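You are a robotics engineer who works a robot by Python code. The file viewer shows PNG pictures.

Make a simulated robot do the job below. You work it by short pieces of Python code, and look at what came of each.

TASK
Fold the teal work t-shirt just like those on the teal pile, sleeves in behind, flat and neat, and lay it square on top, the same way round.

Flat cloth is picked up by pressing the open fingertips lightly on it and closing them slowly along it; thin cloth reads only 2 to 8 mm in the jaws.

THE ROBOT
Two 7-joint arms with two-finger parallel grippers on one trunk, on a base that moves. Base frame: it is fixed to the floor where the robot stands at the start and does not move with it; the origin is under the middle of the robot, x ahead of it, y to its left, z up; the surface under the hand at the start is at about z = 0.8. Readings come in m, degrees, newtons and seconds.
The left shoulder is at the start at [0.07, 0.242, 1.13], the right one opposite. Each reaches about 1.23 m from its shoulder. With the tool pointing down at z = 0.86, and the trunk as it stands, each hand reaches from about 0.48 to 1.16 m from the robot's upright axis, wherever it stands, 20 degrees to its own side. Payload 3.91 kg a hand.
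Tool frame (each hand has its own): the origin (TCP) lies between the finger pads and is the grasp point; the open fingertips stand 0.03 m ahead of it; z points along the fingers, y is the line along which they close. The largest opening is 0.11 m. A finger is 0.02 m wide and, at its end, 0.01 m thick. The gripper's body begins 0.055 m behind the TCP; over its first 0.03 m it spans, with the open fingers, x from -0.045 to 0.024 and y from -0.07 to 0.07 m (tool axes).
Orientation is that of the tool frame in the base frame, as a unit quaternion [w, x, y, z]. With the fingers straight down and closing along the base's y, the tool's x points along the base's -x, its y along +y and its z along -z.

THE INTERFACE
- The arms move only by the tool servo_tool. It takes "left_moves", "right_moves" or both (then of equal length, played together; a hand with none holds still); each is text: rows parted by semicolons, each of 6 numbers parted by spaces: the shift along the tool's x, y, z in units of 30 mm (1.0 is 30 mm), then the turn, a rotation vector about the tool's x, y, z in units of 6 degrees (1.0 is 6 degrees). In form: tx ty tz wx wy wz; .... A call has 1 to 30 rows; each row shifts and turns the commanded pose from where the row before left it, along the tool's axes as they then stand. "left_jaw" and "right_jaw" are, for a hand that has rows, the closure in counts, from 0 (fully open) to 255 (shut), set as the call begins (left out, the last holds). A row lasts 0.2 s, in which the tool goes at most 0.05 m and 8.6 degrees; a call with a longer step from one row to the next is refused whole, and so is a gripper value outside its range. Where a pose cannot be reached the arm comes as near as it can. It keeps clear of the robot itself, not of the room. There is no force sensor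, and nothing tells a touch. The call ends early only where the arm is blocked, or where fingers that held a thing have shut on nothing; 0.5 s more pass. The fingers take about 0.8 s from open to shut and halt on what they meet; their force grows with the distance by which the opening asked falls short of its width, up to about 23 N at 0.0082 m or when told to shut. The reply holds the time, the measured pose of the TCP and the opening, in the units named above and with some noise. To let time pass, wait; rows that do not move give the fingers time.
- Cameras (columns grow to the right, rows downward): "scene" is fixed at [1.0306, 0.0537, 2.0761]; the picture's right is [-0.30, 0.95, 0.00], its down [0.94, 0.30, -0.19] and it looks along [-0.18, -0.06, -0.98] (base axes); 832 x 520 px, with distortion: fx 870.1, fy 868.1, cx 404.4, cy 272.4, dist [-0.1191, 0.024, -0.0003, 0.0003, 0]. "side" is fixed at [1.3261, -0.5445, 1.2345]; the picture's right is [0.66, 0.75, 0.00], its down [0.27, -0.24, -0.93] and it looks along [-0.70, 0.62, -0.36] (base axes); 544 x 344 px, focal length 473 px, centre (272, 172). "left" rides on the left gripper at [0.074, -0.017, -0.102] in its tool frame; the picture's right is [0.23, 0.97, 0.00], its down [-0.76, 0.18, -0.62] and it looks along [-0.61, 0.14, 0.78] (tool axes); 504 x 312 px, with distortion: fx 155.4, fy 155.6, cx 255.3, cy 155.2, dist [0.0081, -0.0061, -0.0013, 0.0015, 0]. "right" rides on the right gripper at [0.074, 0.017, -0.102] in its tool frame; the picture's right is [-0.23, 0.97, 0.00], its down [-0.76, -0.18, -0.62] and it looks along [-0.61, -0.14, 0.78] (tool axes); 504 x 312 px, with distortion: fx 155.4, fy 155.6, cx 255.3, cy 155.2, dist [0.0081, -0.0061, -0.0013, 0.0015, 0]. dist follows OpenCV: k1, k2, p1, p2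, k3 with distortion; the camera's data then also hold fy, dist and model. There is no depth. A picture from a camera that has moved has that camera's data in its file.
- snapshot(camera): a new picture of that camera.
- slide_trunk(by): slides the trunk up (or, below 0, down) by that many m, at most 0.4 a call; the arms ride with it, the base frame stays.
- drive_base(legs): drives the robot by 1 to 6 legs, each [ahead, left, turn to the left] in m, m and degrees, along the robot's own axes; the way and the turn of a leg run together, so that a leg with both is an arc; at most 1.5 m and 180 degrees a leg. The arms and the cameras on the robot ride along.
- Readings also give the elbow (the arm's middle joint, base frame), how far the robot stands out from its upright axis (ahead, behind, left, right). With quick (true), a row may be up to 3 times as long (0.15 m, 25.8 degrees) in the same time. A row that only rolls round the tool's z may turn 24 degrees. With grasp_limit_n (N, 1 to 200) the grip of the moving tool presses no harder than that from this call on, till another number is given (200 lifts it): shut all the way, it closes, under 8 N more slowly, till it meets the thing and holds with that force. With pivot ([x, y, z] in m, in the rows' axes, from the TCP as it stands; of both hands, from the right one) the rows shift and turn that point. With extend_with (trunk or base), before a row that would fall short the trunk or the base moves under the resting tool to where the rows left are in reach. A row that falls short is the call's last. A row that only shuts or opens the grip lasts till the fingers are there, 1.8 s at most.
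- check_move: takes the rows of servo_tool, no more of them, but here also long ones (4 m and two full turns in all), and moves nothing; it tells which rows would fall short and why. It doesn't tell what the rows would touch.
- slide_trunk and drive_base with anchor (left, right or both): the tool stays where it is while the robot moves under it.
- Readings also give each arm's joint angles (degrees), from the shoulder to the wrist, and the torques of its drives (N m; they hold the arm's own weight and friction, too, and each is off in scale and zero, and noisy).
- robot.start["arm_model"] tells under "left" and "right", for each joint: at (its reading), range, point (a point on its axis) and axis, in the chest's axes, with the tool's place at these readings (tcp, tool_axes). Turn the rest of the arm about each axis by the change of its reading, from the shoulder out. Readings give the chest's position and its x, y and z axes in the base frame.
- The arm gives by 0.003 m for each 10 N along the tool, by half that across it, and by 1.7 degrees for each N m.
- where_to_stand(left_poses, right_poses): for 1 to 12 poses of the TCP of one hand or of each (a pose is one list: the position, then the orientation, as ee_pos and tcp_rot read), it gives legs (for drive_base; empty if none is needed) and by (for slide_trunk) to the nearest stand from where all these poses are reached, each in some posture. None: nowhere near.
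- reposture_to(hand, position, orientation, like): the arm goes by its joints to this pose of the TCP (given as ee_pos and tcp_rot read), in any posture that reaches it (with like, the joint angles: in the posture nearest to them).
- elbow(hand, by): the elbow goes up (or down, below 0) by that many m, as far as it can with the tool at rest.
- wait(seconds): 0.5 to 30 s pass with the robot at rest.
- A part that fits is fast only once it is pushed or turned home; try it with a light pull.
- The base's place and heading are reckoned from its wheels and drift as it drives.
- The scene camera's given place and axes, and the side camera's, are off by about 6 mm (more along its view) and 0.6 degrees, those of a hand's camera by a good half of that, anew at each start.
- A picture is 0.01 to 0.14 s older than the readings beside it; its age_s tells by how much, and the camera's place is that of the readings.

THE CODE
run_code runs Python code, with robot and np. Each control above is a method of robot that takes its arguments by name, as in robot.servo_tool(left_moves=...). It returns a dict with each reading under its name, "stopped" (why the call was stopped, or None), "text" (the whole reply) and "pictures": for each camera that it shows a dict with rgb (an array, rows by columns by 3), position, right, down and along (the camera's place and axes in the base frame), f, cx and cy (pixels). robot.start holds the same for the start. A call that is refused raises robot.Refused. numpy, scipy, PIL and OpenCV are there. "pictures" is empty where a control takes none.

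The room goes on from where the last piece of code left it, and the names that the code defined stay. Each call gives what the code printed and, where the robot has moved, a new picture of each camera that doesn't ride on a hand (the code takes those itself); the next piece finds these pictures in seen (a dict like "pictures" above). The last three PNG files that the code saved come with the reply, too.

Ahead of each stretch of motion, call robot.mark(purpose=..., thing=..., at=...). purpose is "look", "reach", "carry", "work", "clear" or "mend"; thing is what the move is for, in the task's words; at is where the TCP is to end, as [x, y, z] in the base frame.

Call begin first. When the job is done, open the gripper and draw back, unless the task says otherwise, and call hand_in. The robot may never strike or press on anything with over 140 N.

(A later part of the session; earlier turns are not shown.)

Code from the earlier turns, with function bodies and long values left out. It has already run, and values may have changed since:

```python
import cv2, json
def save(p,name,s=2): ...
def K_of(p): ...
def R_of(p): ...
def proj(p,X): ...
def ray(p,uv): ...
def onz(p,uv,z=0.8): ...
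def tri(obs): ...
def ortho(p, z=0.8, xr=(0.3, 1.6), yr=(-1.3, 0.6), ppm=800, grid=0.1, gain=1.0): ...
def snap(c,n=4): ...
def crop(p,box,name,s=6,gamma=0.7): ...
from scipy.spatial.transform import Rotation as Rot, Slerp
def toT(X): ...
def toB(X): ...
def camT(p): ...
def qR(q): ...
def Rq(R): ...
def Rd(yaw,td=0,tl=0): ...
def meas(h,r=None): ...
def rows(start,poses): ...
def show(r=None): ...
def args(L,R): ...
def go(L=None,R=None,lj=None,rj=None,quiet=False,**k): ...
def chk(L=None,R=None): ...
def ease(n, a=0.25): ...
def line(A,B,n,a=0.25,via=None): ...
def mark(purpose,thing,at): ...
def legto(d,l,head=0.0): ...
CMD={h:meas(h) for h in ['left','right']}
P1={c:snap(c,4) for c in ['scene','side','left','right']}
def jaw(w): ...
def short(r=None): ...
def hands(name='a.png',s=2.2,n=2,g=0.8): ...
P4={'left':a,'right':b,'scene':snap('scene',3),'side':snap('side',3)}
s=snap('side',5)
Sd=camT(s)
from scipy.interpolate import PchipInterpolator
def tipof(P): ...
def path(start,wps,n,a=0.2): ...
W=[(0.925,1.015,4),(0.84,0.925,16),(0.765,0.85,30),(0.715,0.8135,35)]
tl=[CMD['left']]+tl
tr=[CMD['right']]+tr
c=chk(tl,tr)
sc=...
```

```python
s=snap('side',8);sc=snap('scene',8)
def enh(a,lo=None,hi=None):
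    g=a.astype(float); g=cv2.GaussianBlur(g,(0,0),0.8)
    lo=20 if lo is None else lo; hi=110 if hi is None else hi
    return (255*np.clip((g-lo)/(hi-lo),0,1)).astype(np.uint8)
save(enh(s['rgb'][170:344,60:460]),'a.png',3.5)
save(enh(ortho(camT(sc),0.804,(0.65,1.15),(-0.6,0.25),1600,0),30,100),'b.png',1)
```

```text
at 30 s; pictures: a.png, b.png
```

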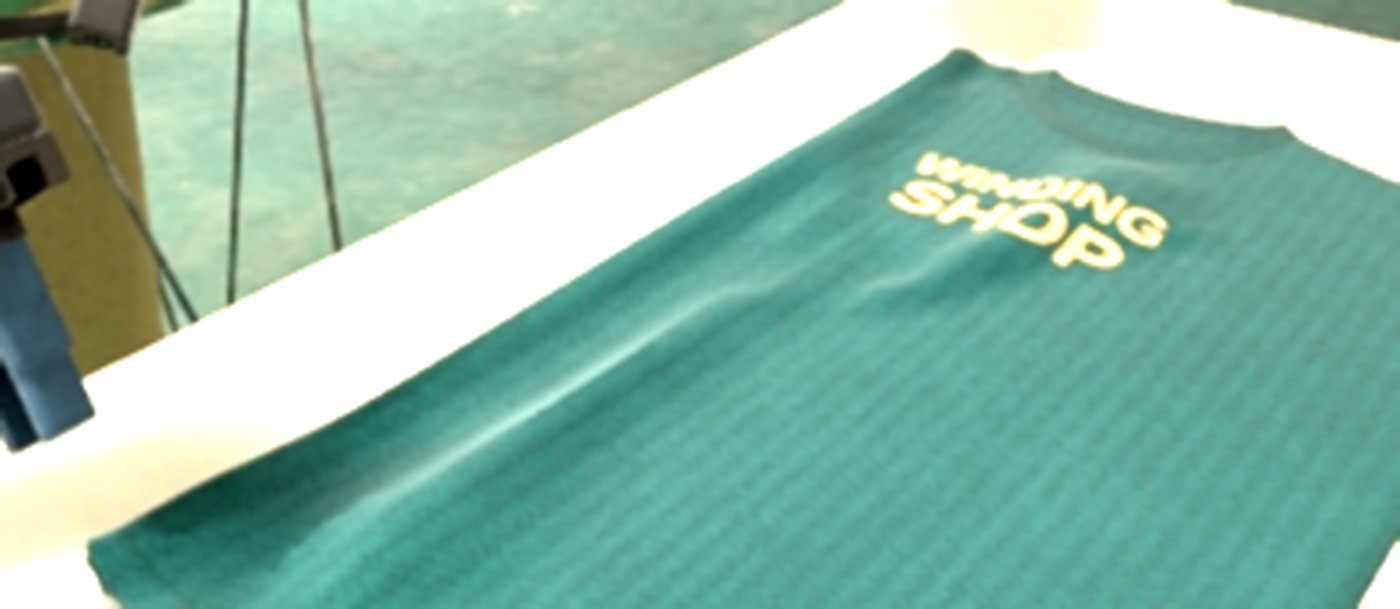

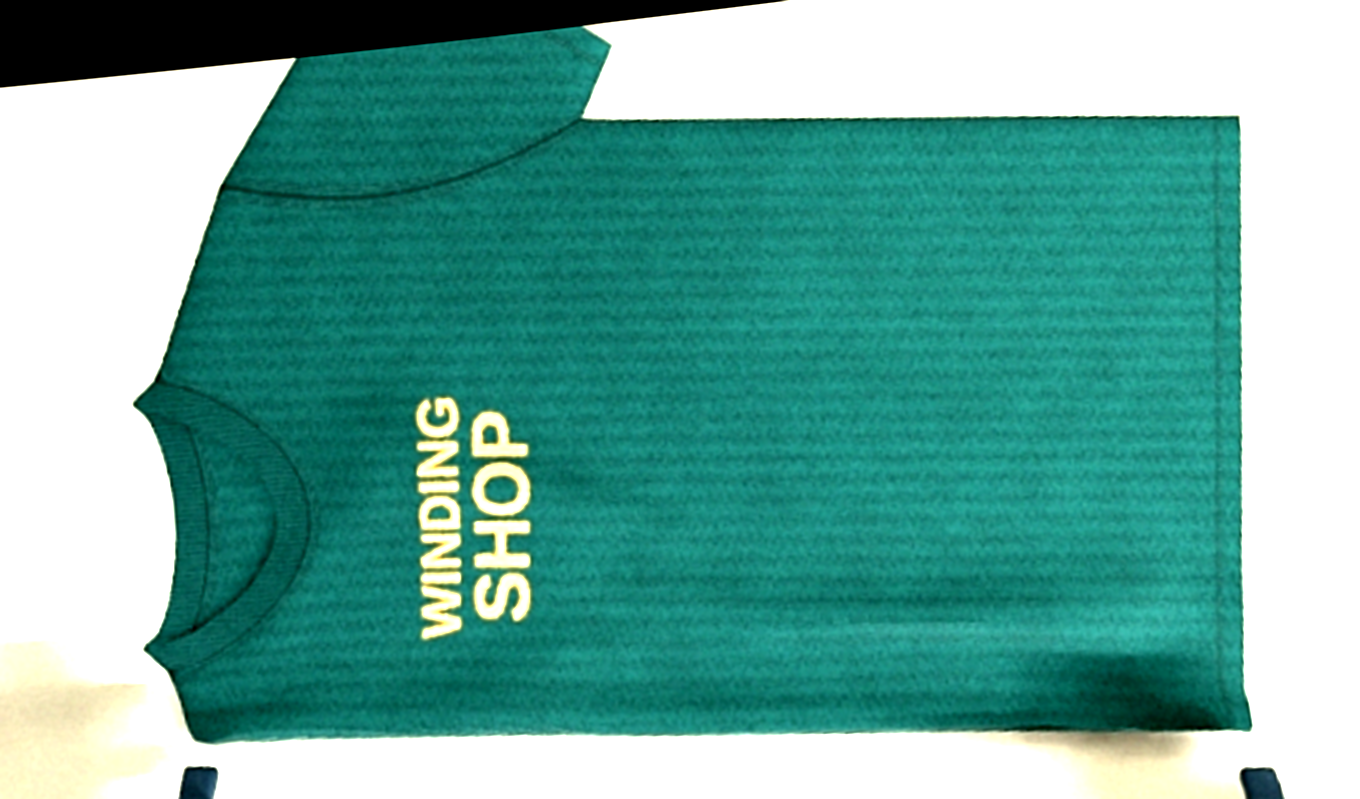

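```python
def printmask(p,xr,yr,z=0.804,ppm=3000):
    o=ortho(camT(p),z,xr,yr,ppm,0).astype(float)
    m=o[...,0]-o[...,2]*0.6
    m=(m-np.percentile(m,30))/(np.percentile(m,97)-np.percentile(m,30))
    return np.clip(m,0,1).astype(np.float32)
def overlay(sc,s,xr,yr):
    a=printmask(sc,xr,yr);b=printmask(s,xr,yr)
    return a,b,(np.dstack([a,b,b])*255).astype(np.uint8)
a0,b0,i0=overlay(P1['scene'],P1['side'],(0.84,1.04),(-0.11,0.03))
a1,b1,i1=overlay(sc,s,(0.727,0.927),(-0.11,0.03))
save(np.hstack([i0,i1]),'a.png',1.6)
def shifts(a,b):
    out=[]
    for c0,c1 in [(115,215),(225,345)]:
        row=[]
        for r0 in range(70,500,50):
            t=cv2.GaussianBlur(a,(0,0),3)[r0:r0+80,c0:c1]
            if t.std()<0.1: row.append((np.nan,np.nan));continue
            m=cv2.matchTemplate(cv2.GaussianBlur(b,(0,0),2)[max(r0-60,0):r0+140,c0-100:c1+40],t,cv2.TM_CCOEFF_NORMED)
            _,v,_,loc=cv2.minMaxLoc(m); row.append(((loc[0]-100)/3,(loc[1]+max(r0-60,0)-r0)/3))
        out.append(row)
    return np.array(out)
print(np.round(shifts(a0,b0),1).transpose(0,2,1));print(np.round(shifts(a1,b1),1).transpose(0,2,1))
```

```text
[[[11.7 11.7 11.7 11.7 11.7 11.7 12.  12.  11.7]
  [ 0.7  0.7  0.7  0.7  0.7  0.7  0.7  0.7  1. ]]

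 [[11.7 11.3 11.3 11.3 11.3 11.3 11.7 11.3 11.3]
  [ 0.7  0.3  0.7  0.3  0.7  0.7  0.7  0.7  0.7]]]
[[[  4.3  -4.3 -12.3 -11.  -14.    3.    4.7   4.7   4.7]
  [  2.3   7.3  11.   10.7 -12.    5.3   4.3   4.3   4.7]]

 [[ 10.    8.3  -5.   -7.7   2.    4.3   4.7   4.7   4. ]
  [  0.7   2.7   6.3   8.    5.7   4.3   4.3   4.    5. ]]]
at 30 s; pictures: a.png
```

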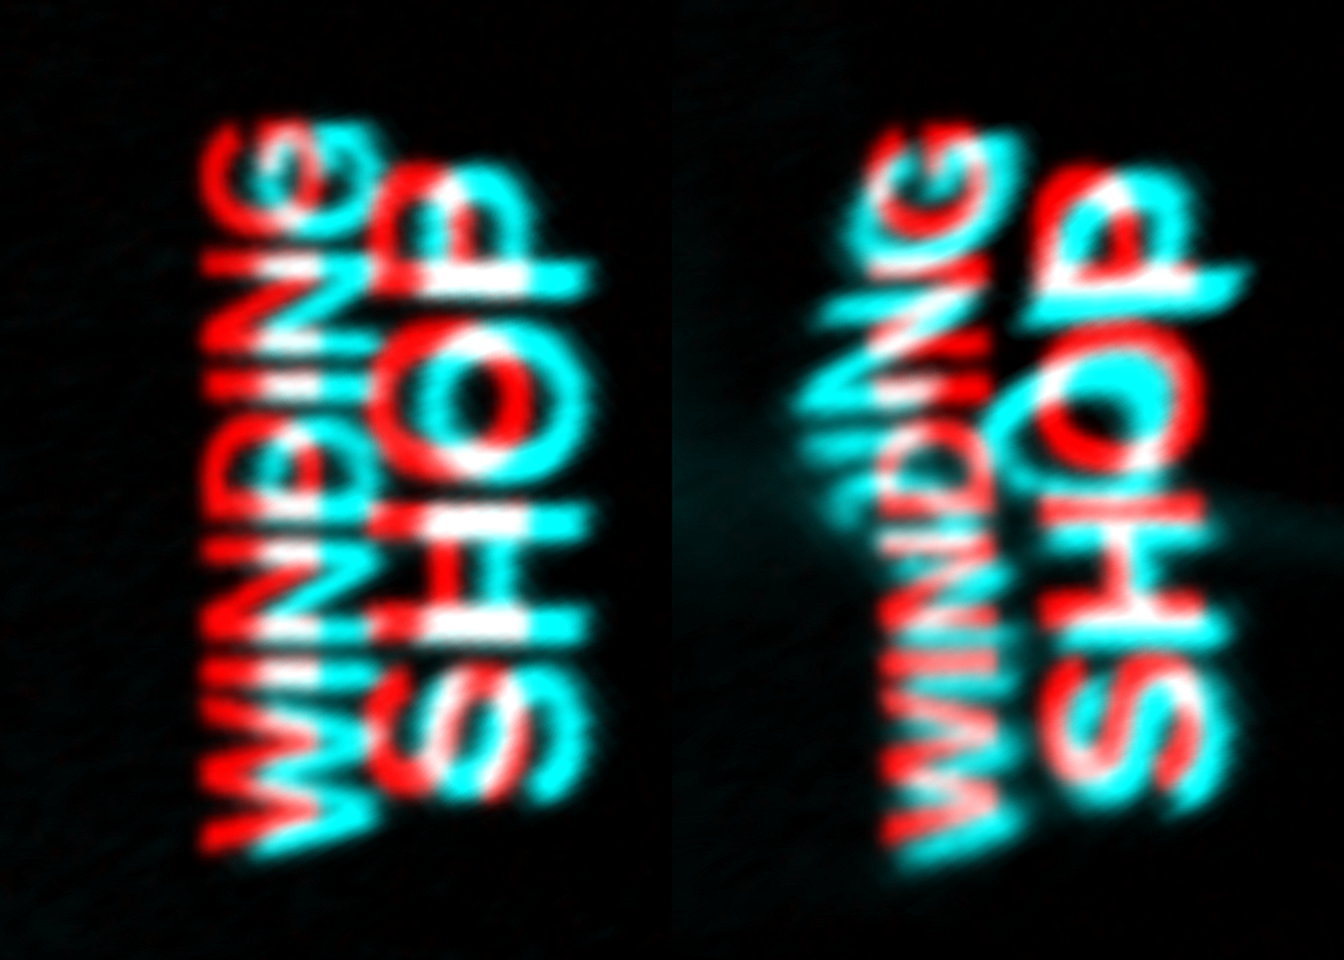

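```python
GL=np.array([0.980,0.106,0.829]);GR=np.array([0.9885,-0.511,0.829])
def reach(h,G,yaw,mid):
    t=G-[0,0,0.03]
    return path(CMD[h],[(mid,Rd(yaw,td=18)),(t+[-0.02,0,0.06],Rd(yaw,td=2)),(t+[0,0,0.012],Rd(yaw))],15)+[(G+[0,0,0.006],Rd(yaw)),(G+[0,0,0.002],Rd(yaw)),(G.copy(),Rd(yaw))]
tl=reach('left',GL,90,[0.80,0.108,0.89]);tr=reach('right',GR,-90,[0.80,-0.516,0.89])
c=chk(tl,tr)
if 'every row' in c['text']:
    mark('reach','teal work t-shirt, far fold line',GR)
    go(tl,tr,jaw(0.046),jaw(0.046),quiet=True);short()
    a,b=hands()
    save(np.hstack([ortho(camT(a),0.804,(0.75,1.2),(-0.0,0.25),2000,0.05,1.3),ortho(camT(b),0.804,(0.75,1.2),(-0.65,-0.40),2000,0.05,1.3)]),'b.png',1)
    save(np.hstack([ortho(camT(P4['left']),0.804,(0.6,1.05),(-0.0,0.25),2000,0.05,1.3),ortho(camT(P4['right']),0.804,(0.6,1.05),(-0.65,-0.40),2000,0.05,1.3)]),'c.png',1)
```

```text
every row is in reach
l tip [0.9786 0.107  0.8028] err [-1.5  1.   3.8] w 0.0458 tau [41.47, 1.81, 13.18, 6.8, -0.28, -0.41, -0.05]
r tip [ 0.9874 -0.5112  0.8028] err [-1.3 -0.1  3.8] w 0.0463 tau [47.3, 1.52, 17.19, 2.35, 0.09, 0.26, -0.66]
at 34 s; pictures: scene, side, a.png, b.png, c.png
```

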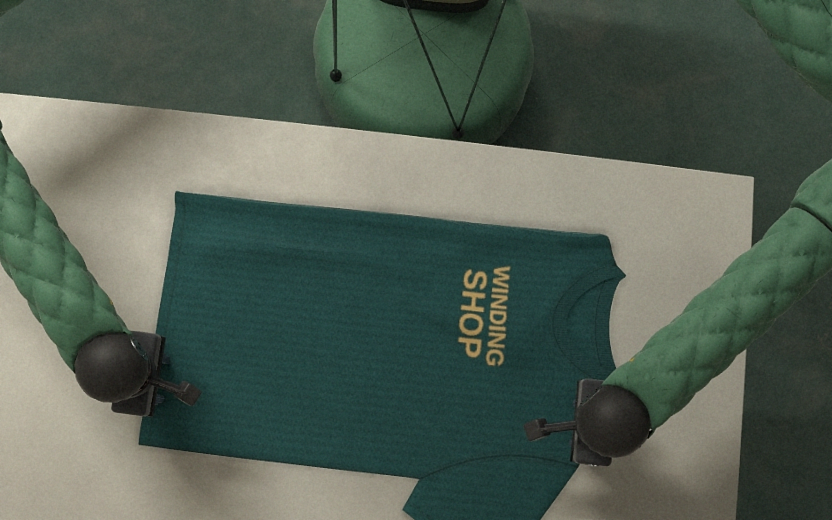

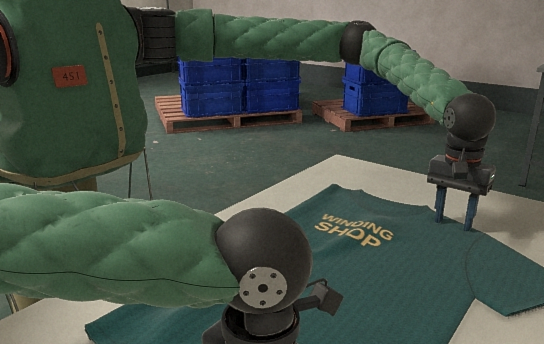

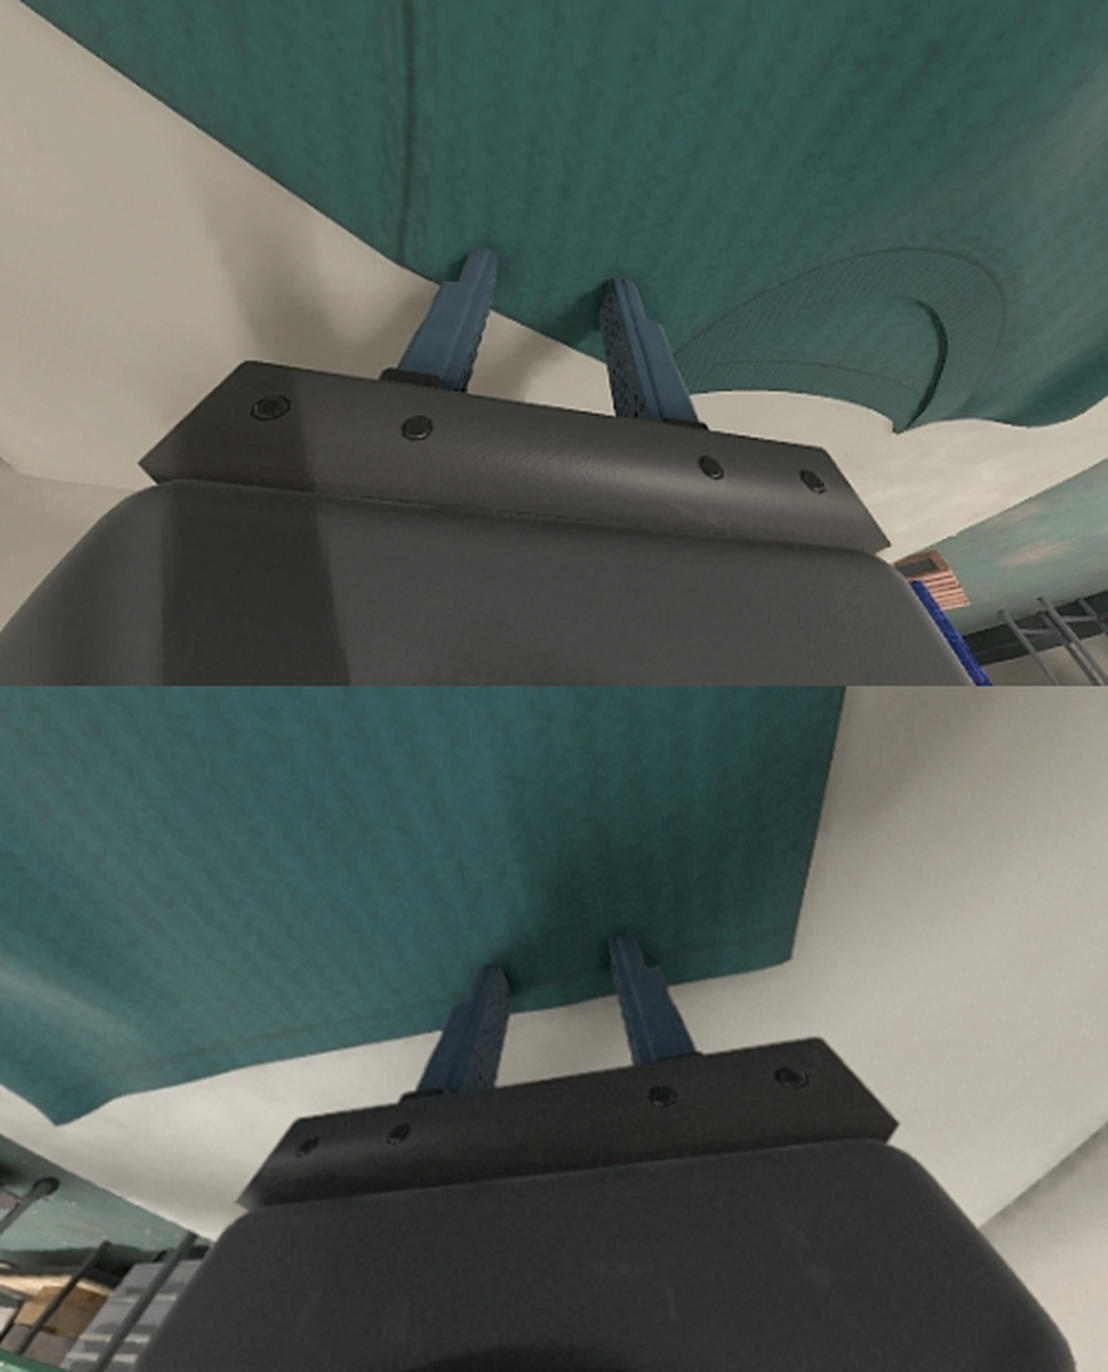

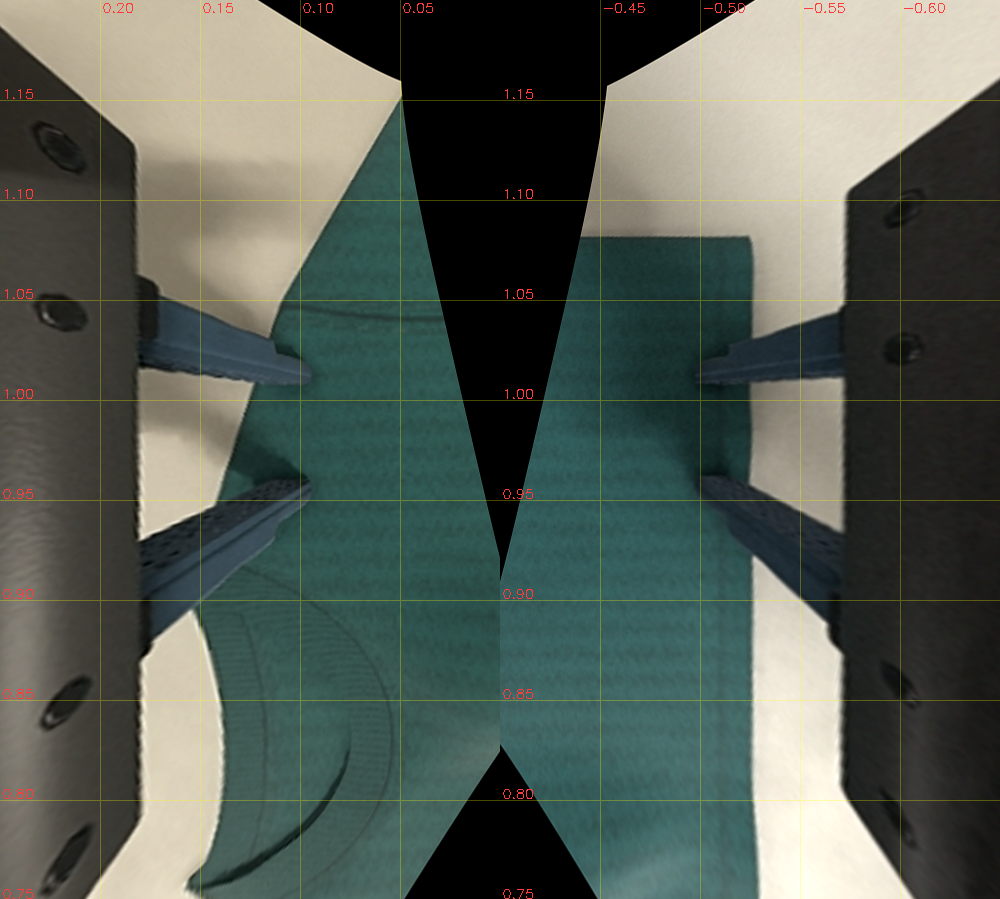

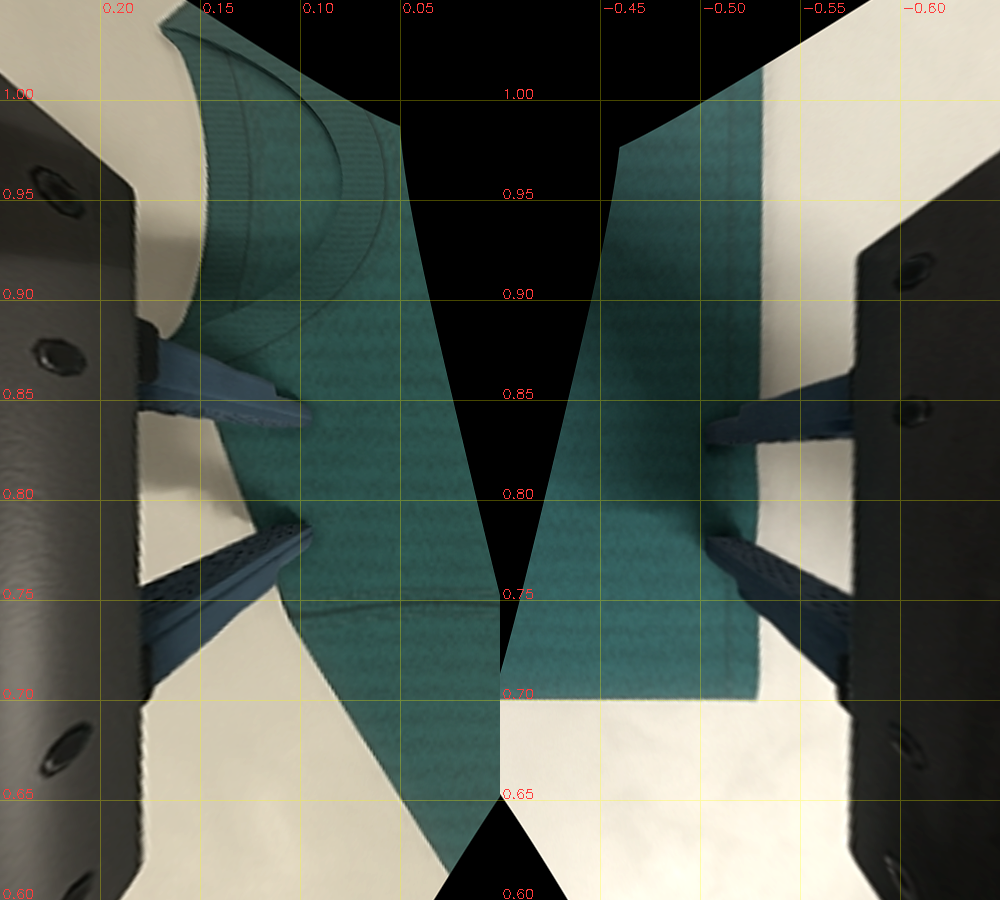

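```python
mark('work','teal work t-shirt, pinch far fold line',GR)
go([CMD['left']],[CMD['right']],255,255,quiet=True,grasp_limit_n=7);short()
a,b=snap('left',3),snap('right',3)
im=np.vstack([a['rgb'][40:200,110:400],b['rgb'][40:200,110:400]]); save((255*(im/255.)**0.6).astype(np.uint8),'a.png',3)
def top(name='b.png',n=4,z=0.804,xr=(0.55,1.2),yr=(-0.7,0.35)):
    sc=snap('scene',n);save(ortho(camT(sc),z,xr,yr,1300,0.05,1.5),name,1);return sc
sc=top()
```

```text
l tip [0.979  0.1063 0.8028] err [-0.9  0.4  3.8] w 0.005 tau [41.26, 1.91, 12.77, 6.03, -0.47, -0.22, -0.15]
r tip [ 0.9881 -0.5115  0.8027] err [-0.4 -0.4  3.7] w 0.0053 tau [47.73, 2.28, 17.18, 2.2, -0.12, 0.33, -0.65]
at 38 s; pictures: scene, side, a.png, b.png
```

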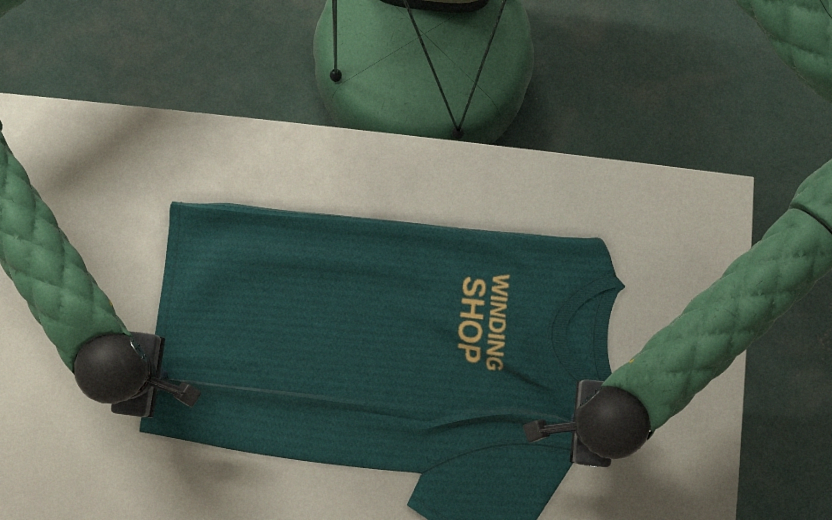

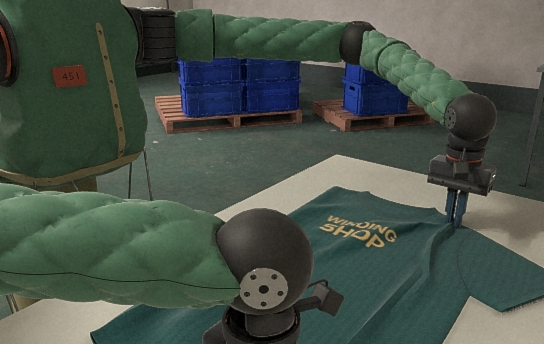

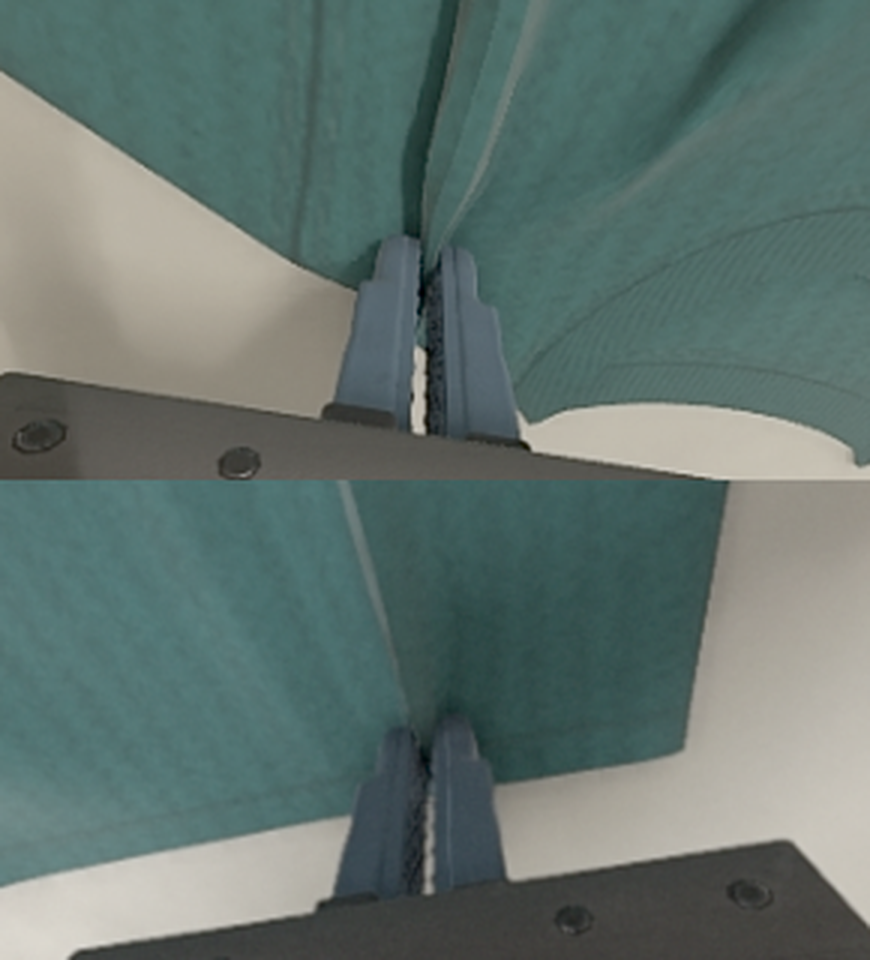

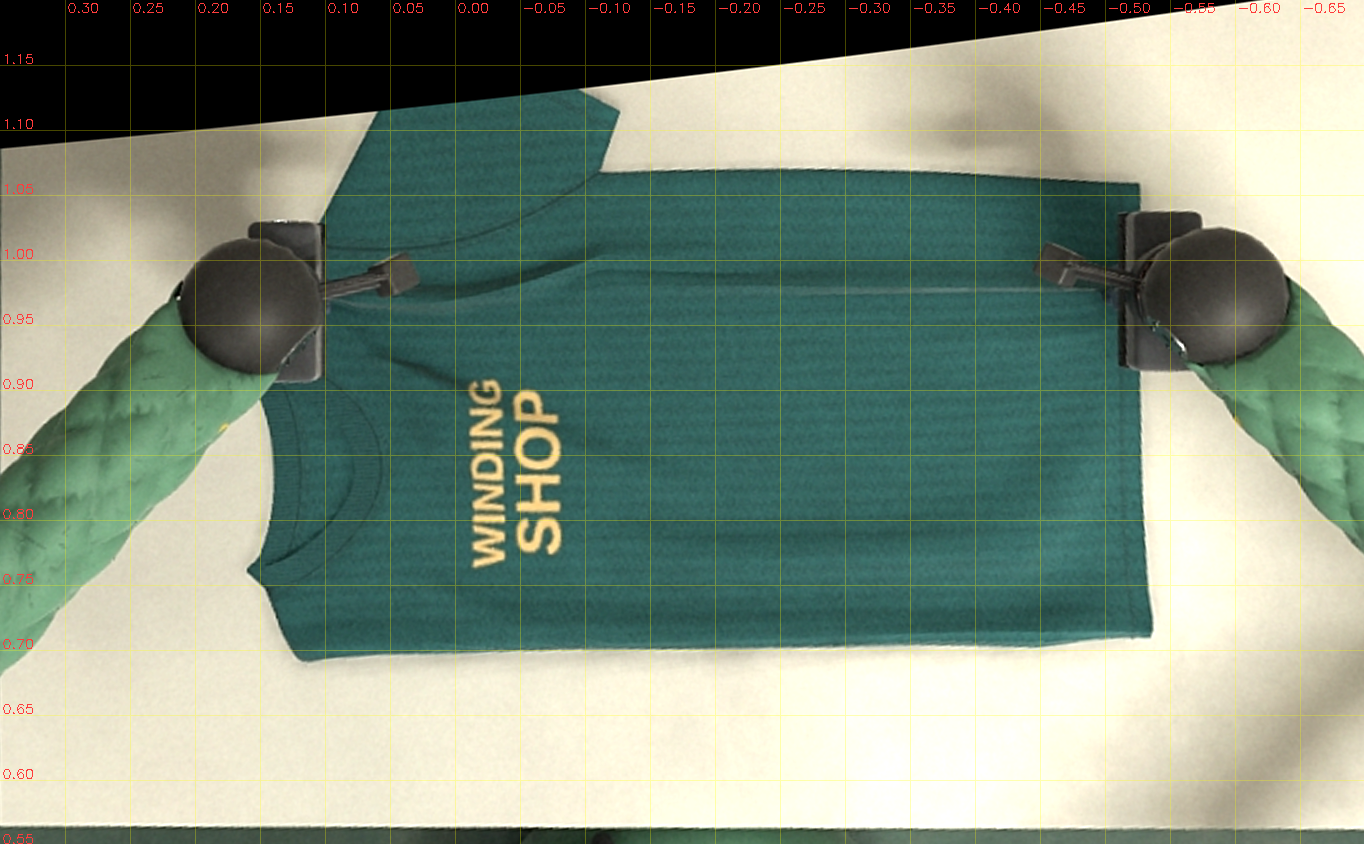

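```python
go([CMD['left']],[CMD['right']],255,255,quiet=True,grasp_limit_n=200);short()
W=[(-0.022,0.05),(-0.057,0.10),(-0.10,0.15),(-0.16,0.20),(-0.215,0.235),(-0.255,0.25)]
tl=path(CMD['left'],[([GL[0]+dx,0.106+min(h/0.1,1)*0.004,0.801+h],Rd(90)) for dx,h in W],18)
tr=path(CMD['right'],[([GR[0]+dx,-0.511-min(h/0.1,1)*0.004,0.801+h],Rd(-90)) for dx,h in W],18)
c=chk(tl,tr)
if 'every row' in c['text']:
    mark('work','teal work t-shirt, fold far side under',tr[-1][0])
    go(tl,tr,quiet=True);short()
    a,b=hands()
    sc=top()
    s=snap('side',5);crop(s,(60,60,544,344),'c.png',3,0.55)
```

```text
l tip [0.9792 0.1061 0.8029] err [-0.7 -0.   3.9] w 0.0044 tau [42.06, 1.33, 13.16, 6.64, -0.34, -0.33, -0.05]
r tip [ 0.9876 -0.5114  0.8027] err [-0.9 -0.3  3.7] w 0.0046 tau [47.02, 2.9, 17.09, 2.62, -0.01, 0.23, -0.64]
every row is in reach
l tip [0.7232 0.1097 1.0526] err [-1.7 -0.4  1.6] w 0.0043 tau [32.52, -6.5, 13.99, 1.99, -0.44, -0.13, -0.05]
r tip [ 0.7326 -0.5154  1.0525] err [-0.9 -0.3  1.5] w 0.0044 tau [33.22, -4.63, 17.0, -1.55, -0.04, 0.47, -0.65]
at 44 s; pictures: scene, side, a.png, b.png, c.png
```

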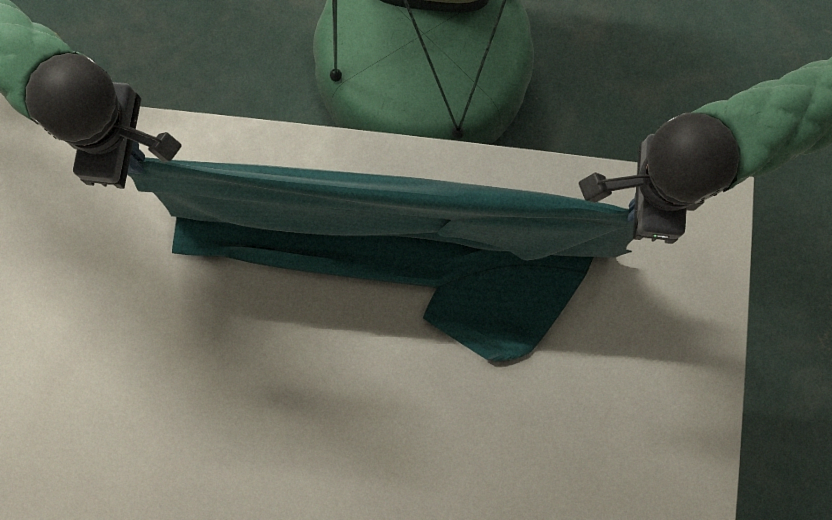

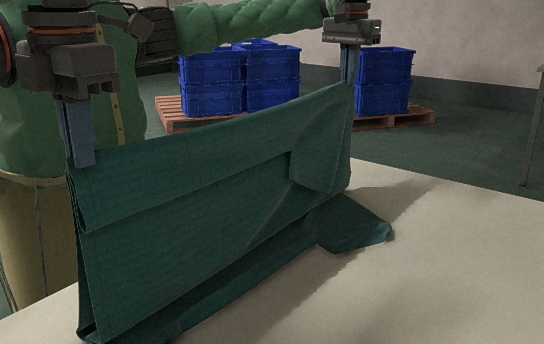

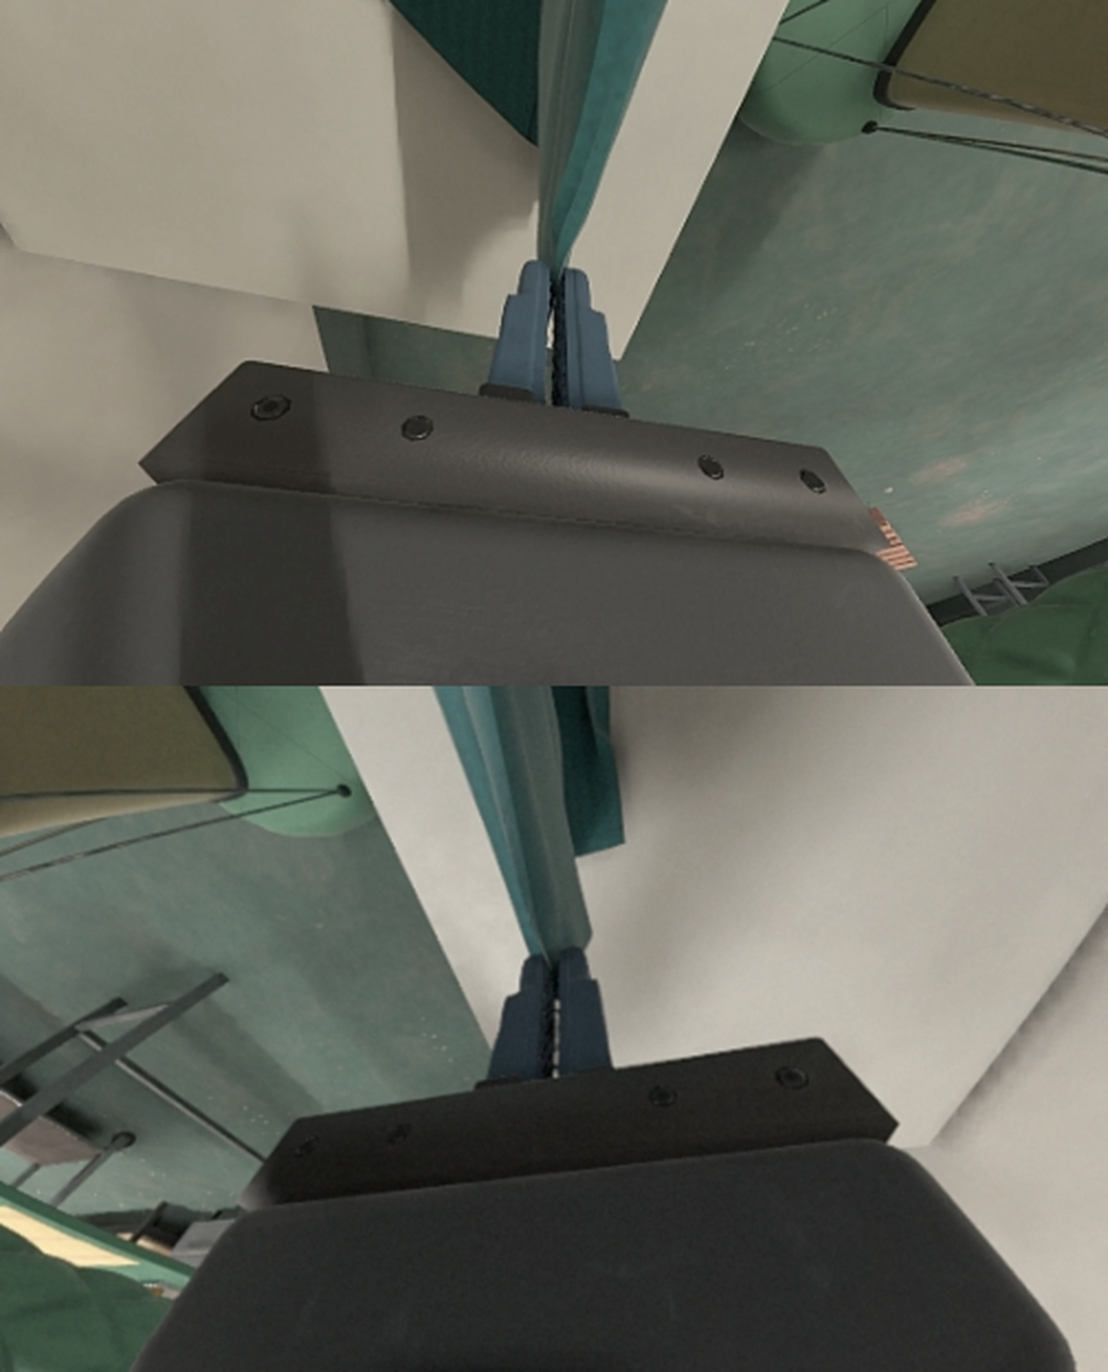

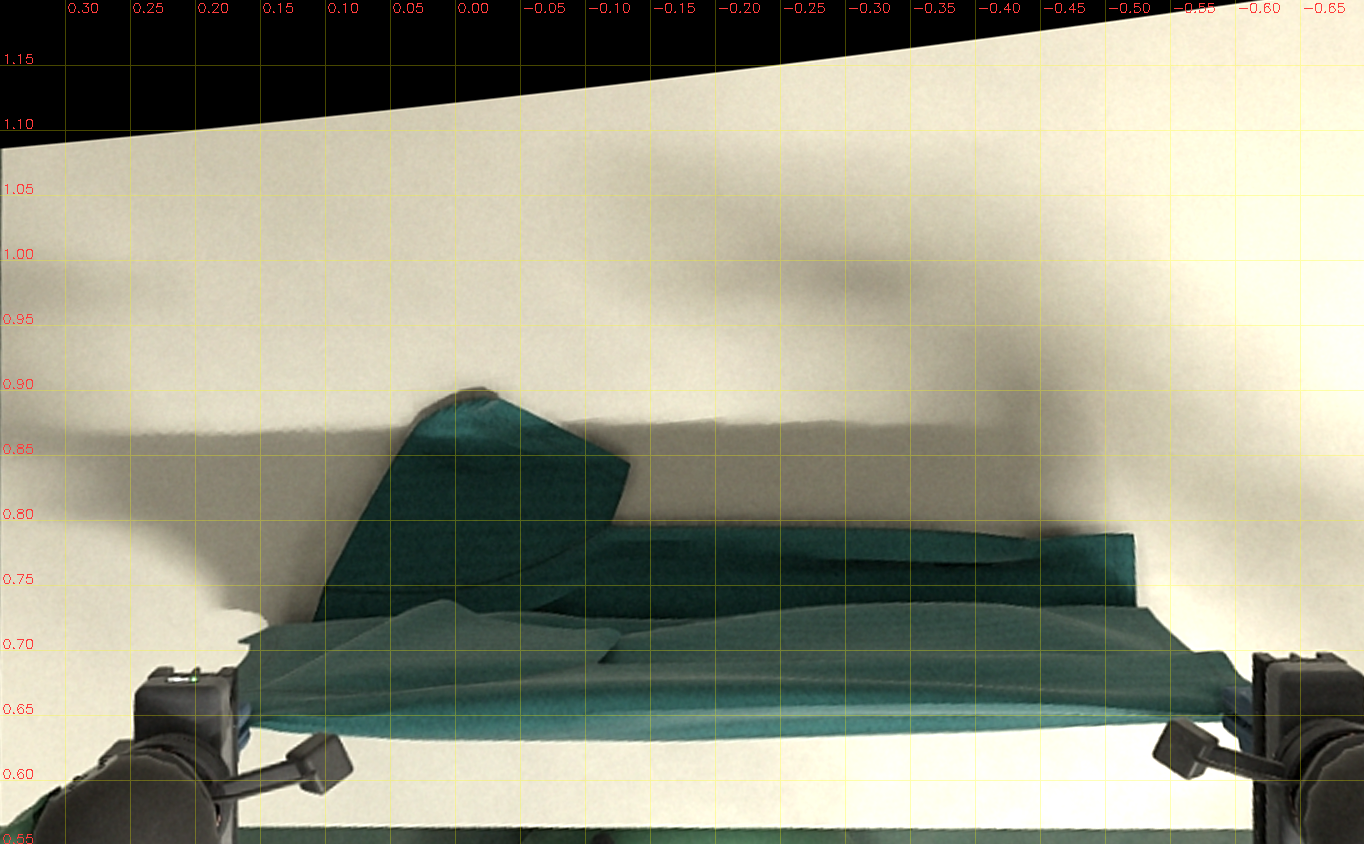

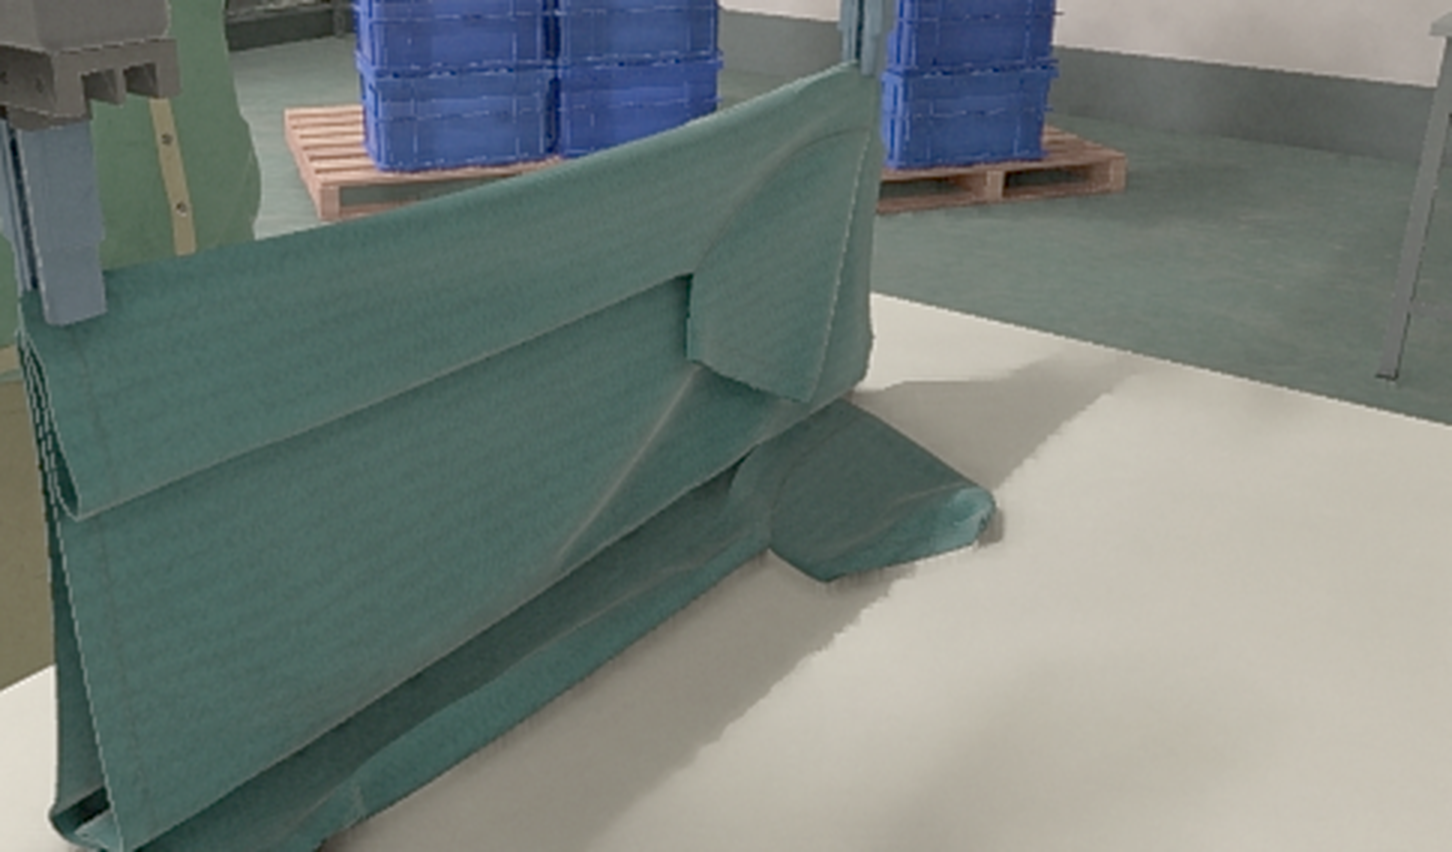

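```python
W=[(0.775,1.008,-2),(0.85,0.932,-12),(0.925,0.853,-26),(0.9645,0.8135,-32)]
tl=path(CMD['left'],[([d,0.110,z],Rd(90,td=t)) for d,z,t in W],24)
tr=path(CMD['right'],[([d+0.0085,-0.515,z],Rd(-90,td=t)) for d,z,t in W],24)
c=chk(tl,tr)
if 'every row' in c['text']:
    mark('work','teal work t-shirt, fold far side under',tr[-1][0])
    go(tl,tr)
    a,b=hands()
    sc=top(z=0.81)
    s=snap('side',5);crop(s,(60,120,544,344),'c.png',3,0.55)
```

```text
every row is in reach
t 49.2 stopped None chest [ 0.123  -0.2085  1.1312]
left pos [0.979  0.1107 0.8403] tip [0.9631 0.1108 0.8148] err mm [-1.4  0.7  1.4] rot err 0.2 w 0.0042 
   q [87.8, 37.5, -99.8, 69.1, -71.5, 105.8, -57.7] tau [52.14, 2.04, 14.29, 4.82, -0.06, 0.08, -0.01] elbow [0.6297 0.3339 1.108 ]
right pos [ 0.9877 -0.5152  0.8406] tip [ 0.9719 -0.5153  0.8151] err mm [-1.2 -0.2  1.7] rot err 0.3 w 0.0043 
   q [87.7, 36.1, -99.7, 67.6, -71.3, 105.6, -57.8] tau [56.52, 1.92, 16.86, 0.29, -0.01, 0.65, -0.62] elbow [ 0.6377 -0.7396  1.108 ]
at 49 s; pictures: scene, side, a.png, b.png, c.png
```

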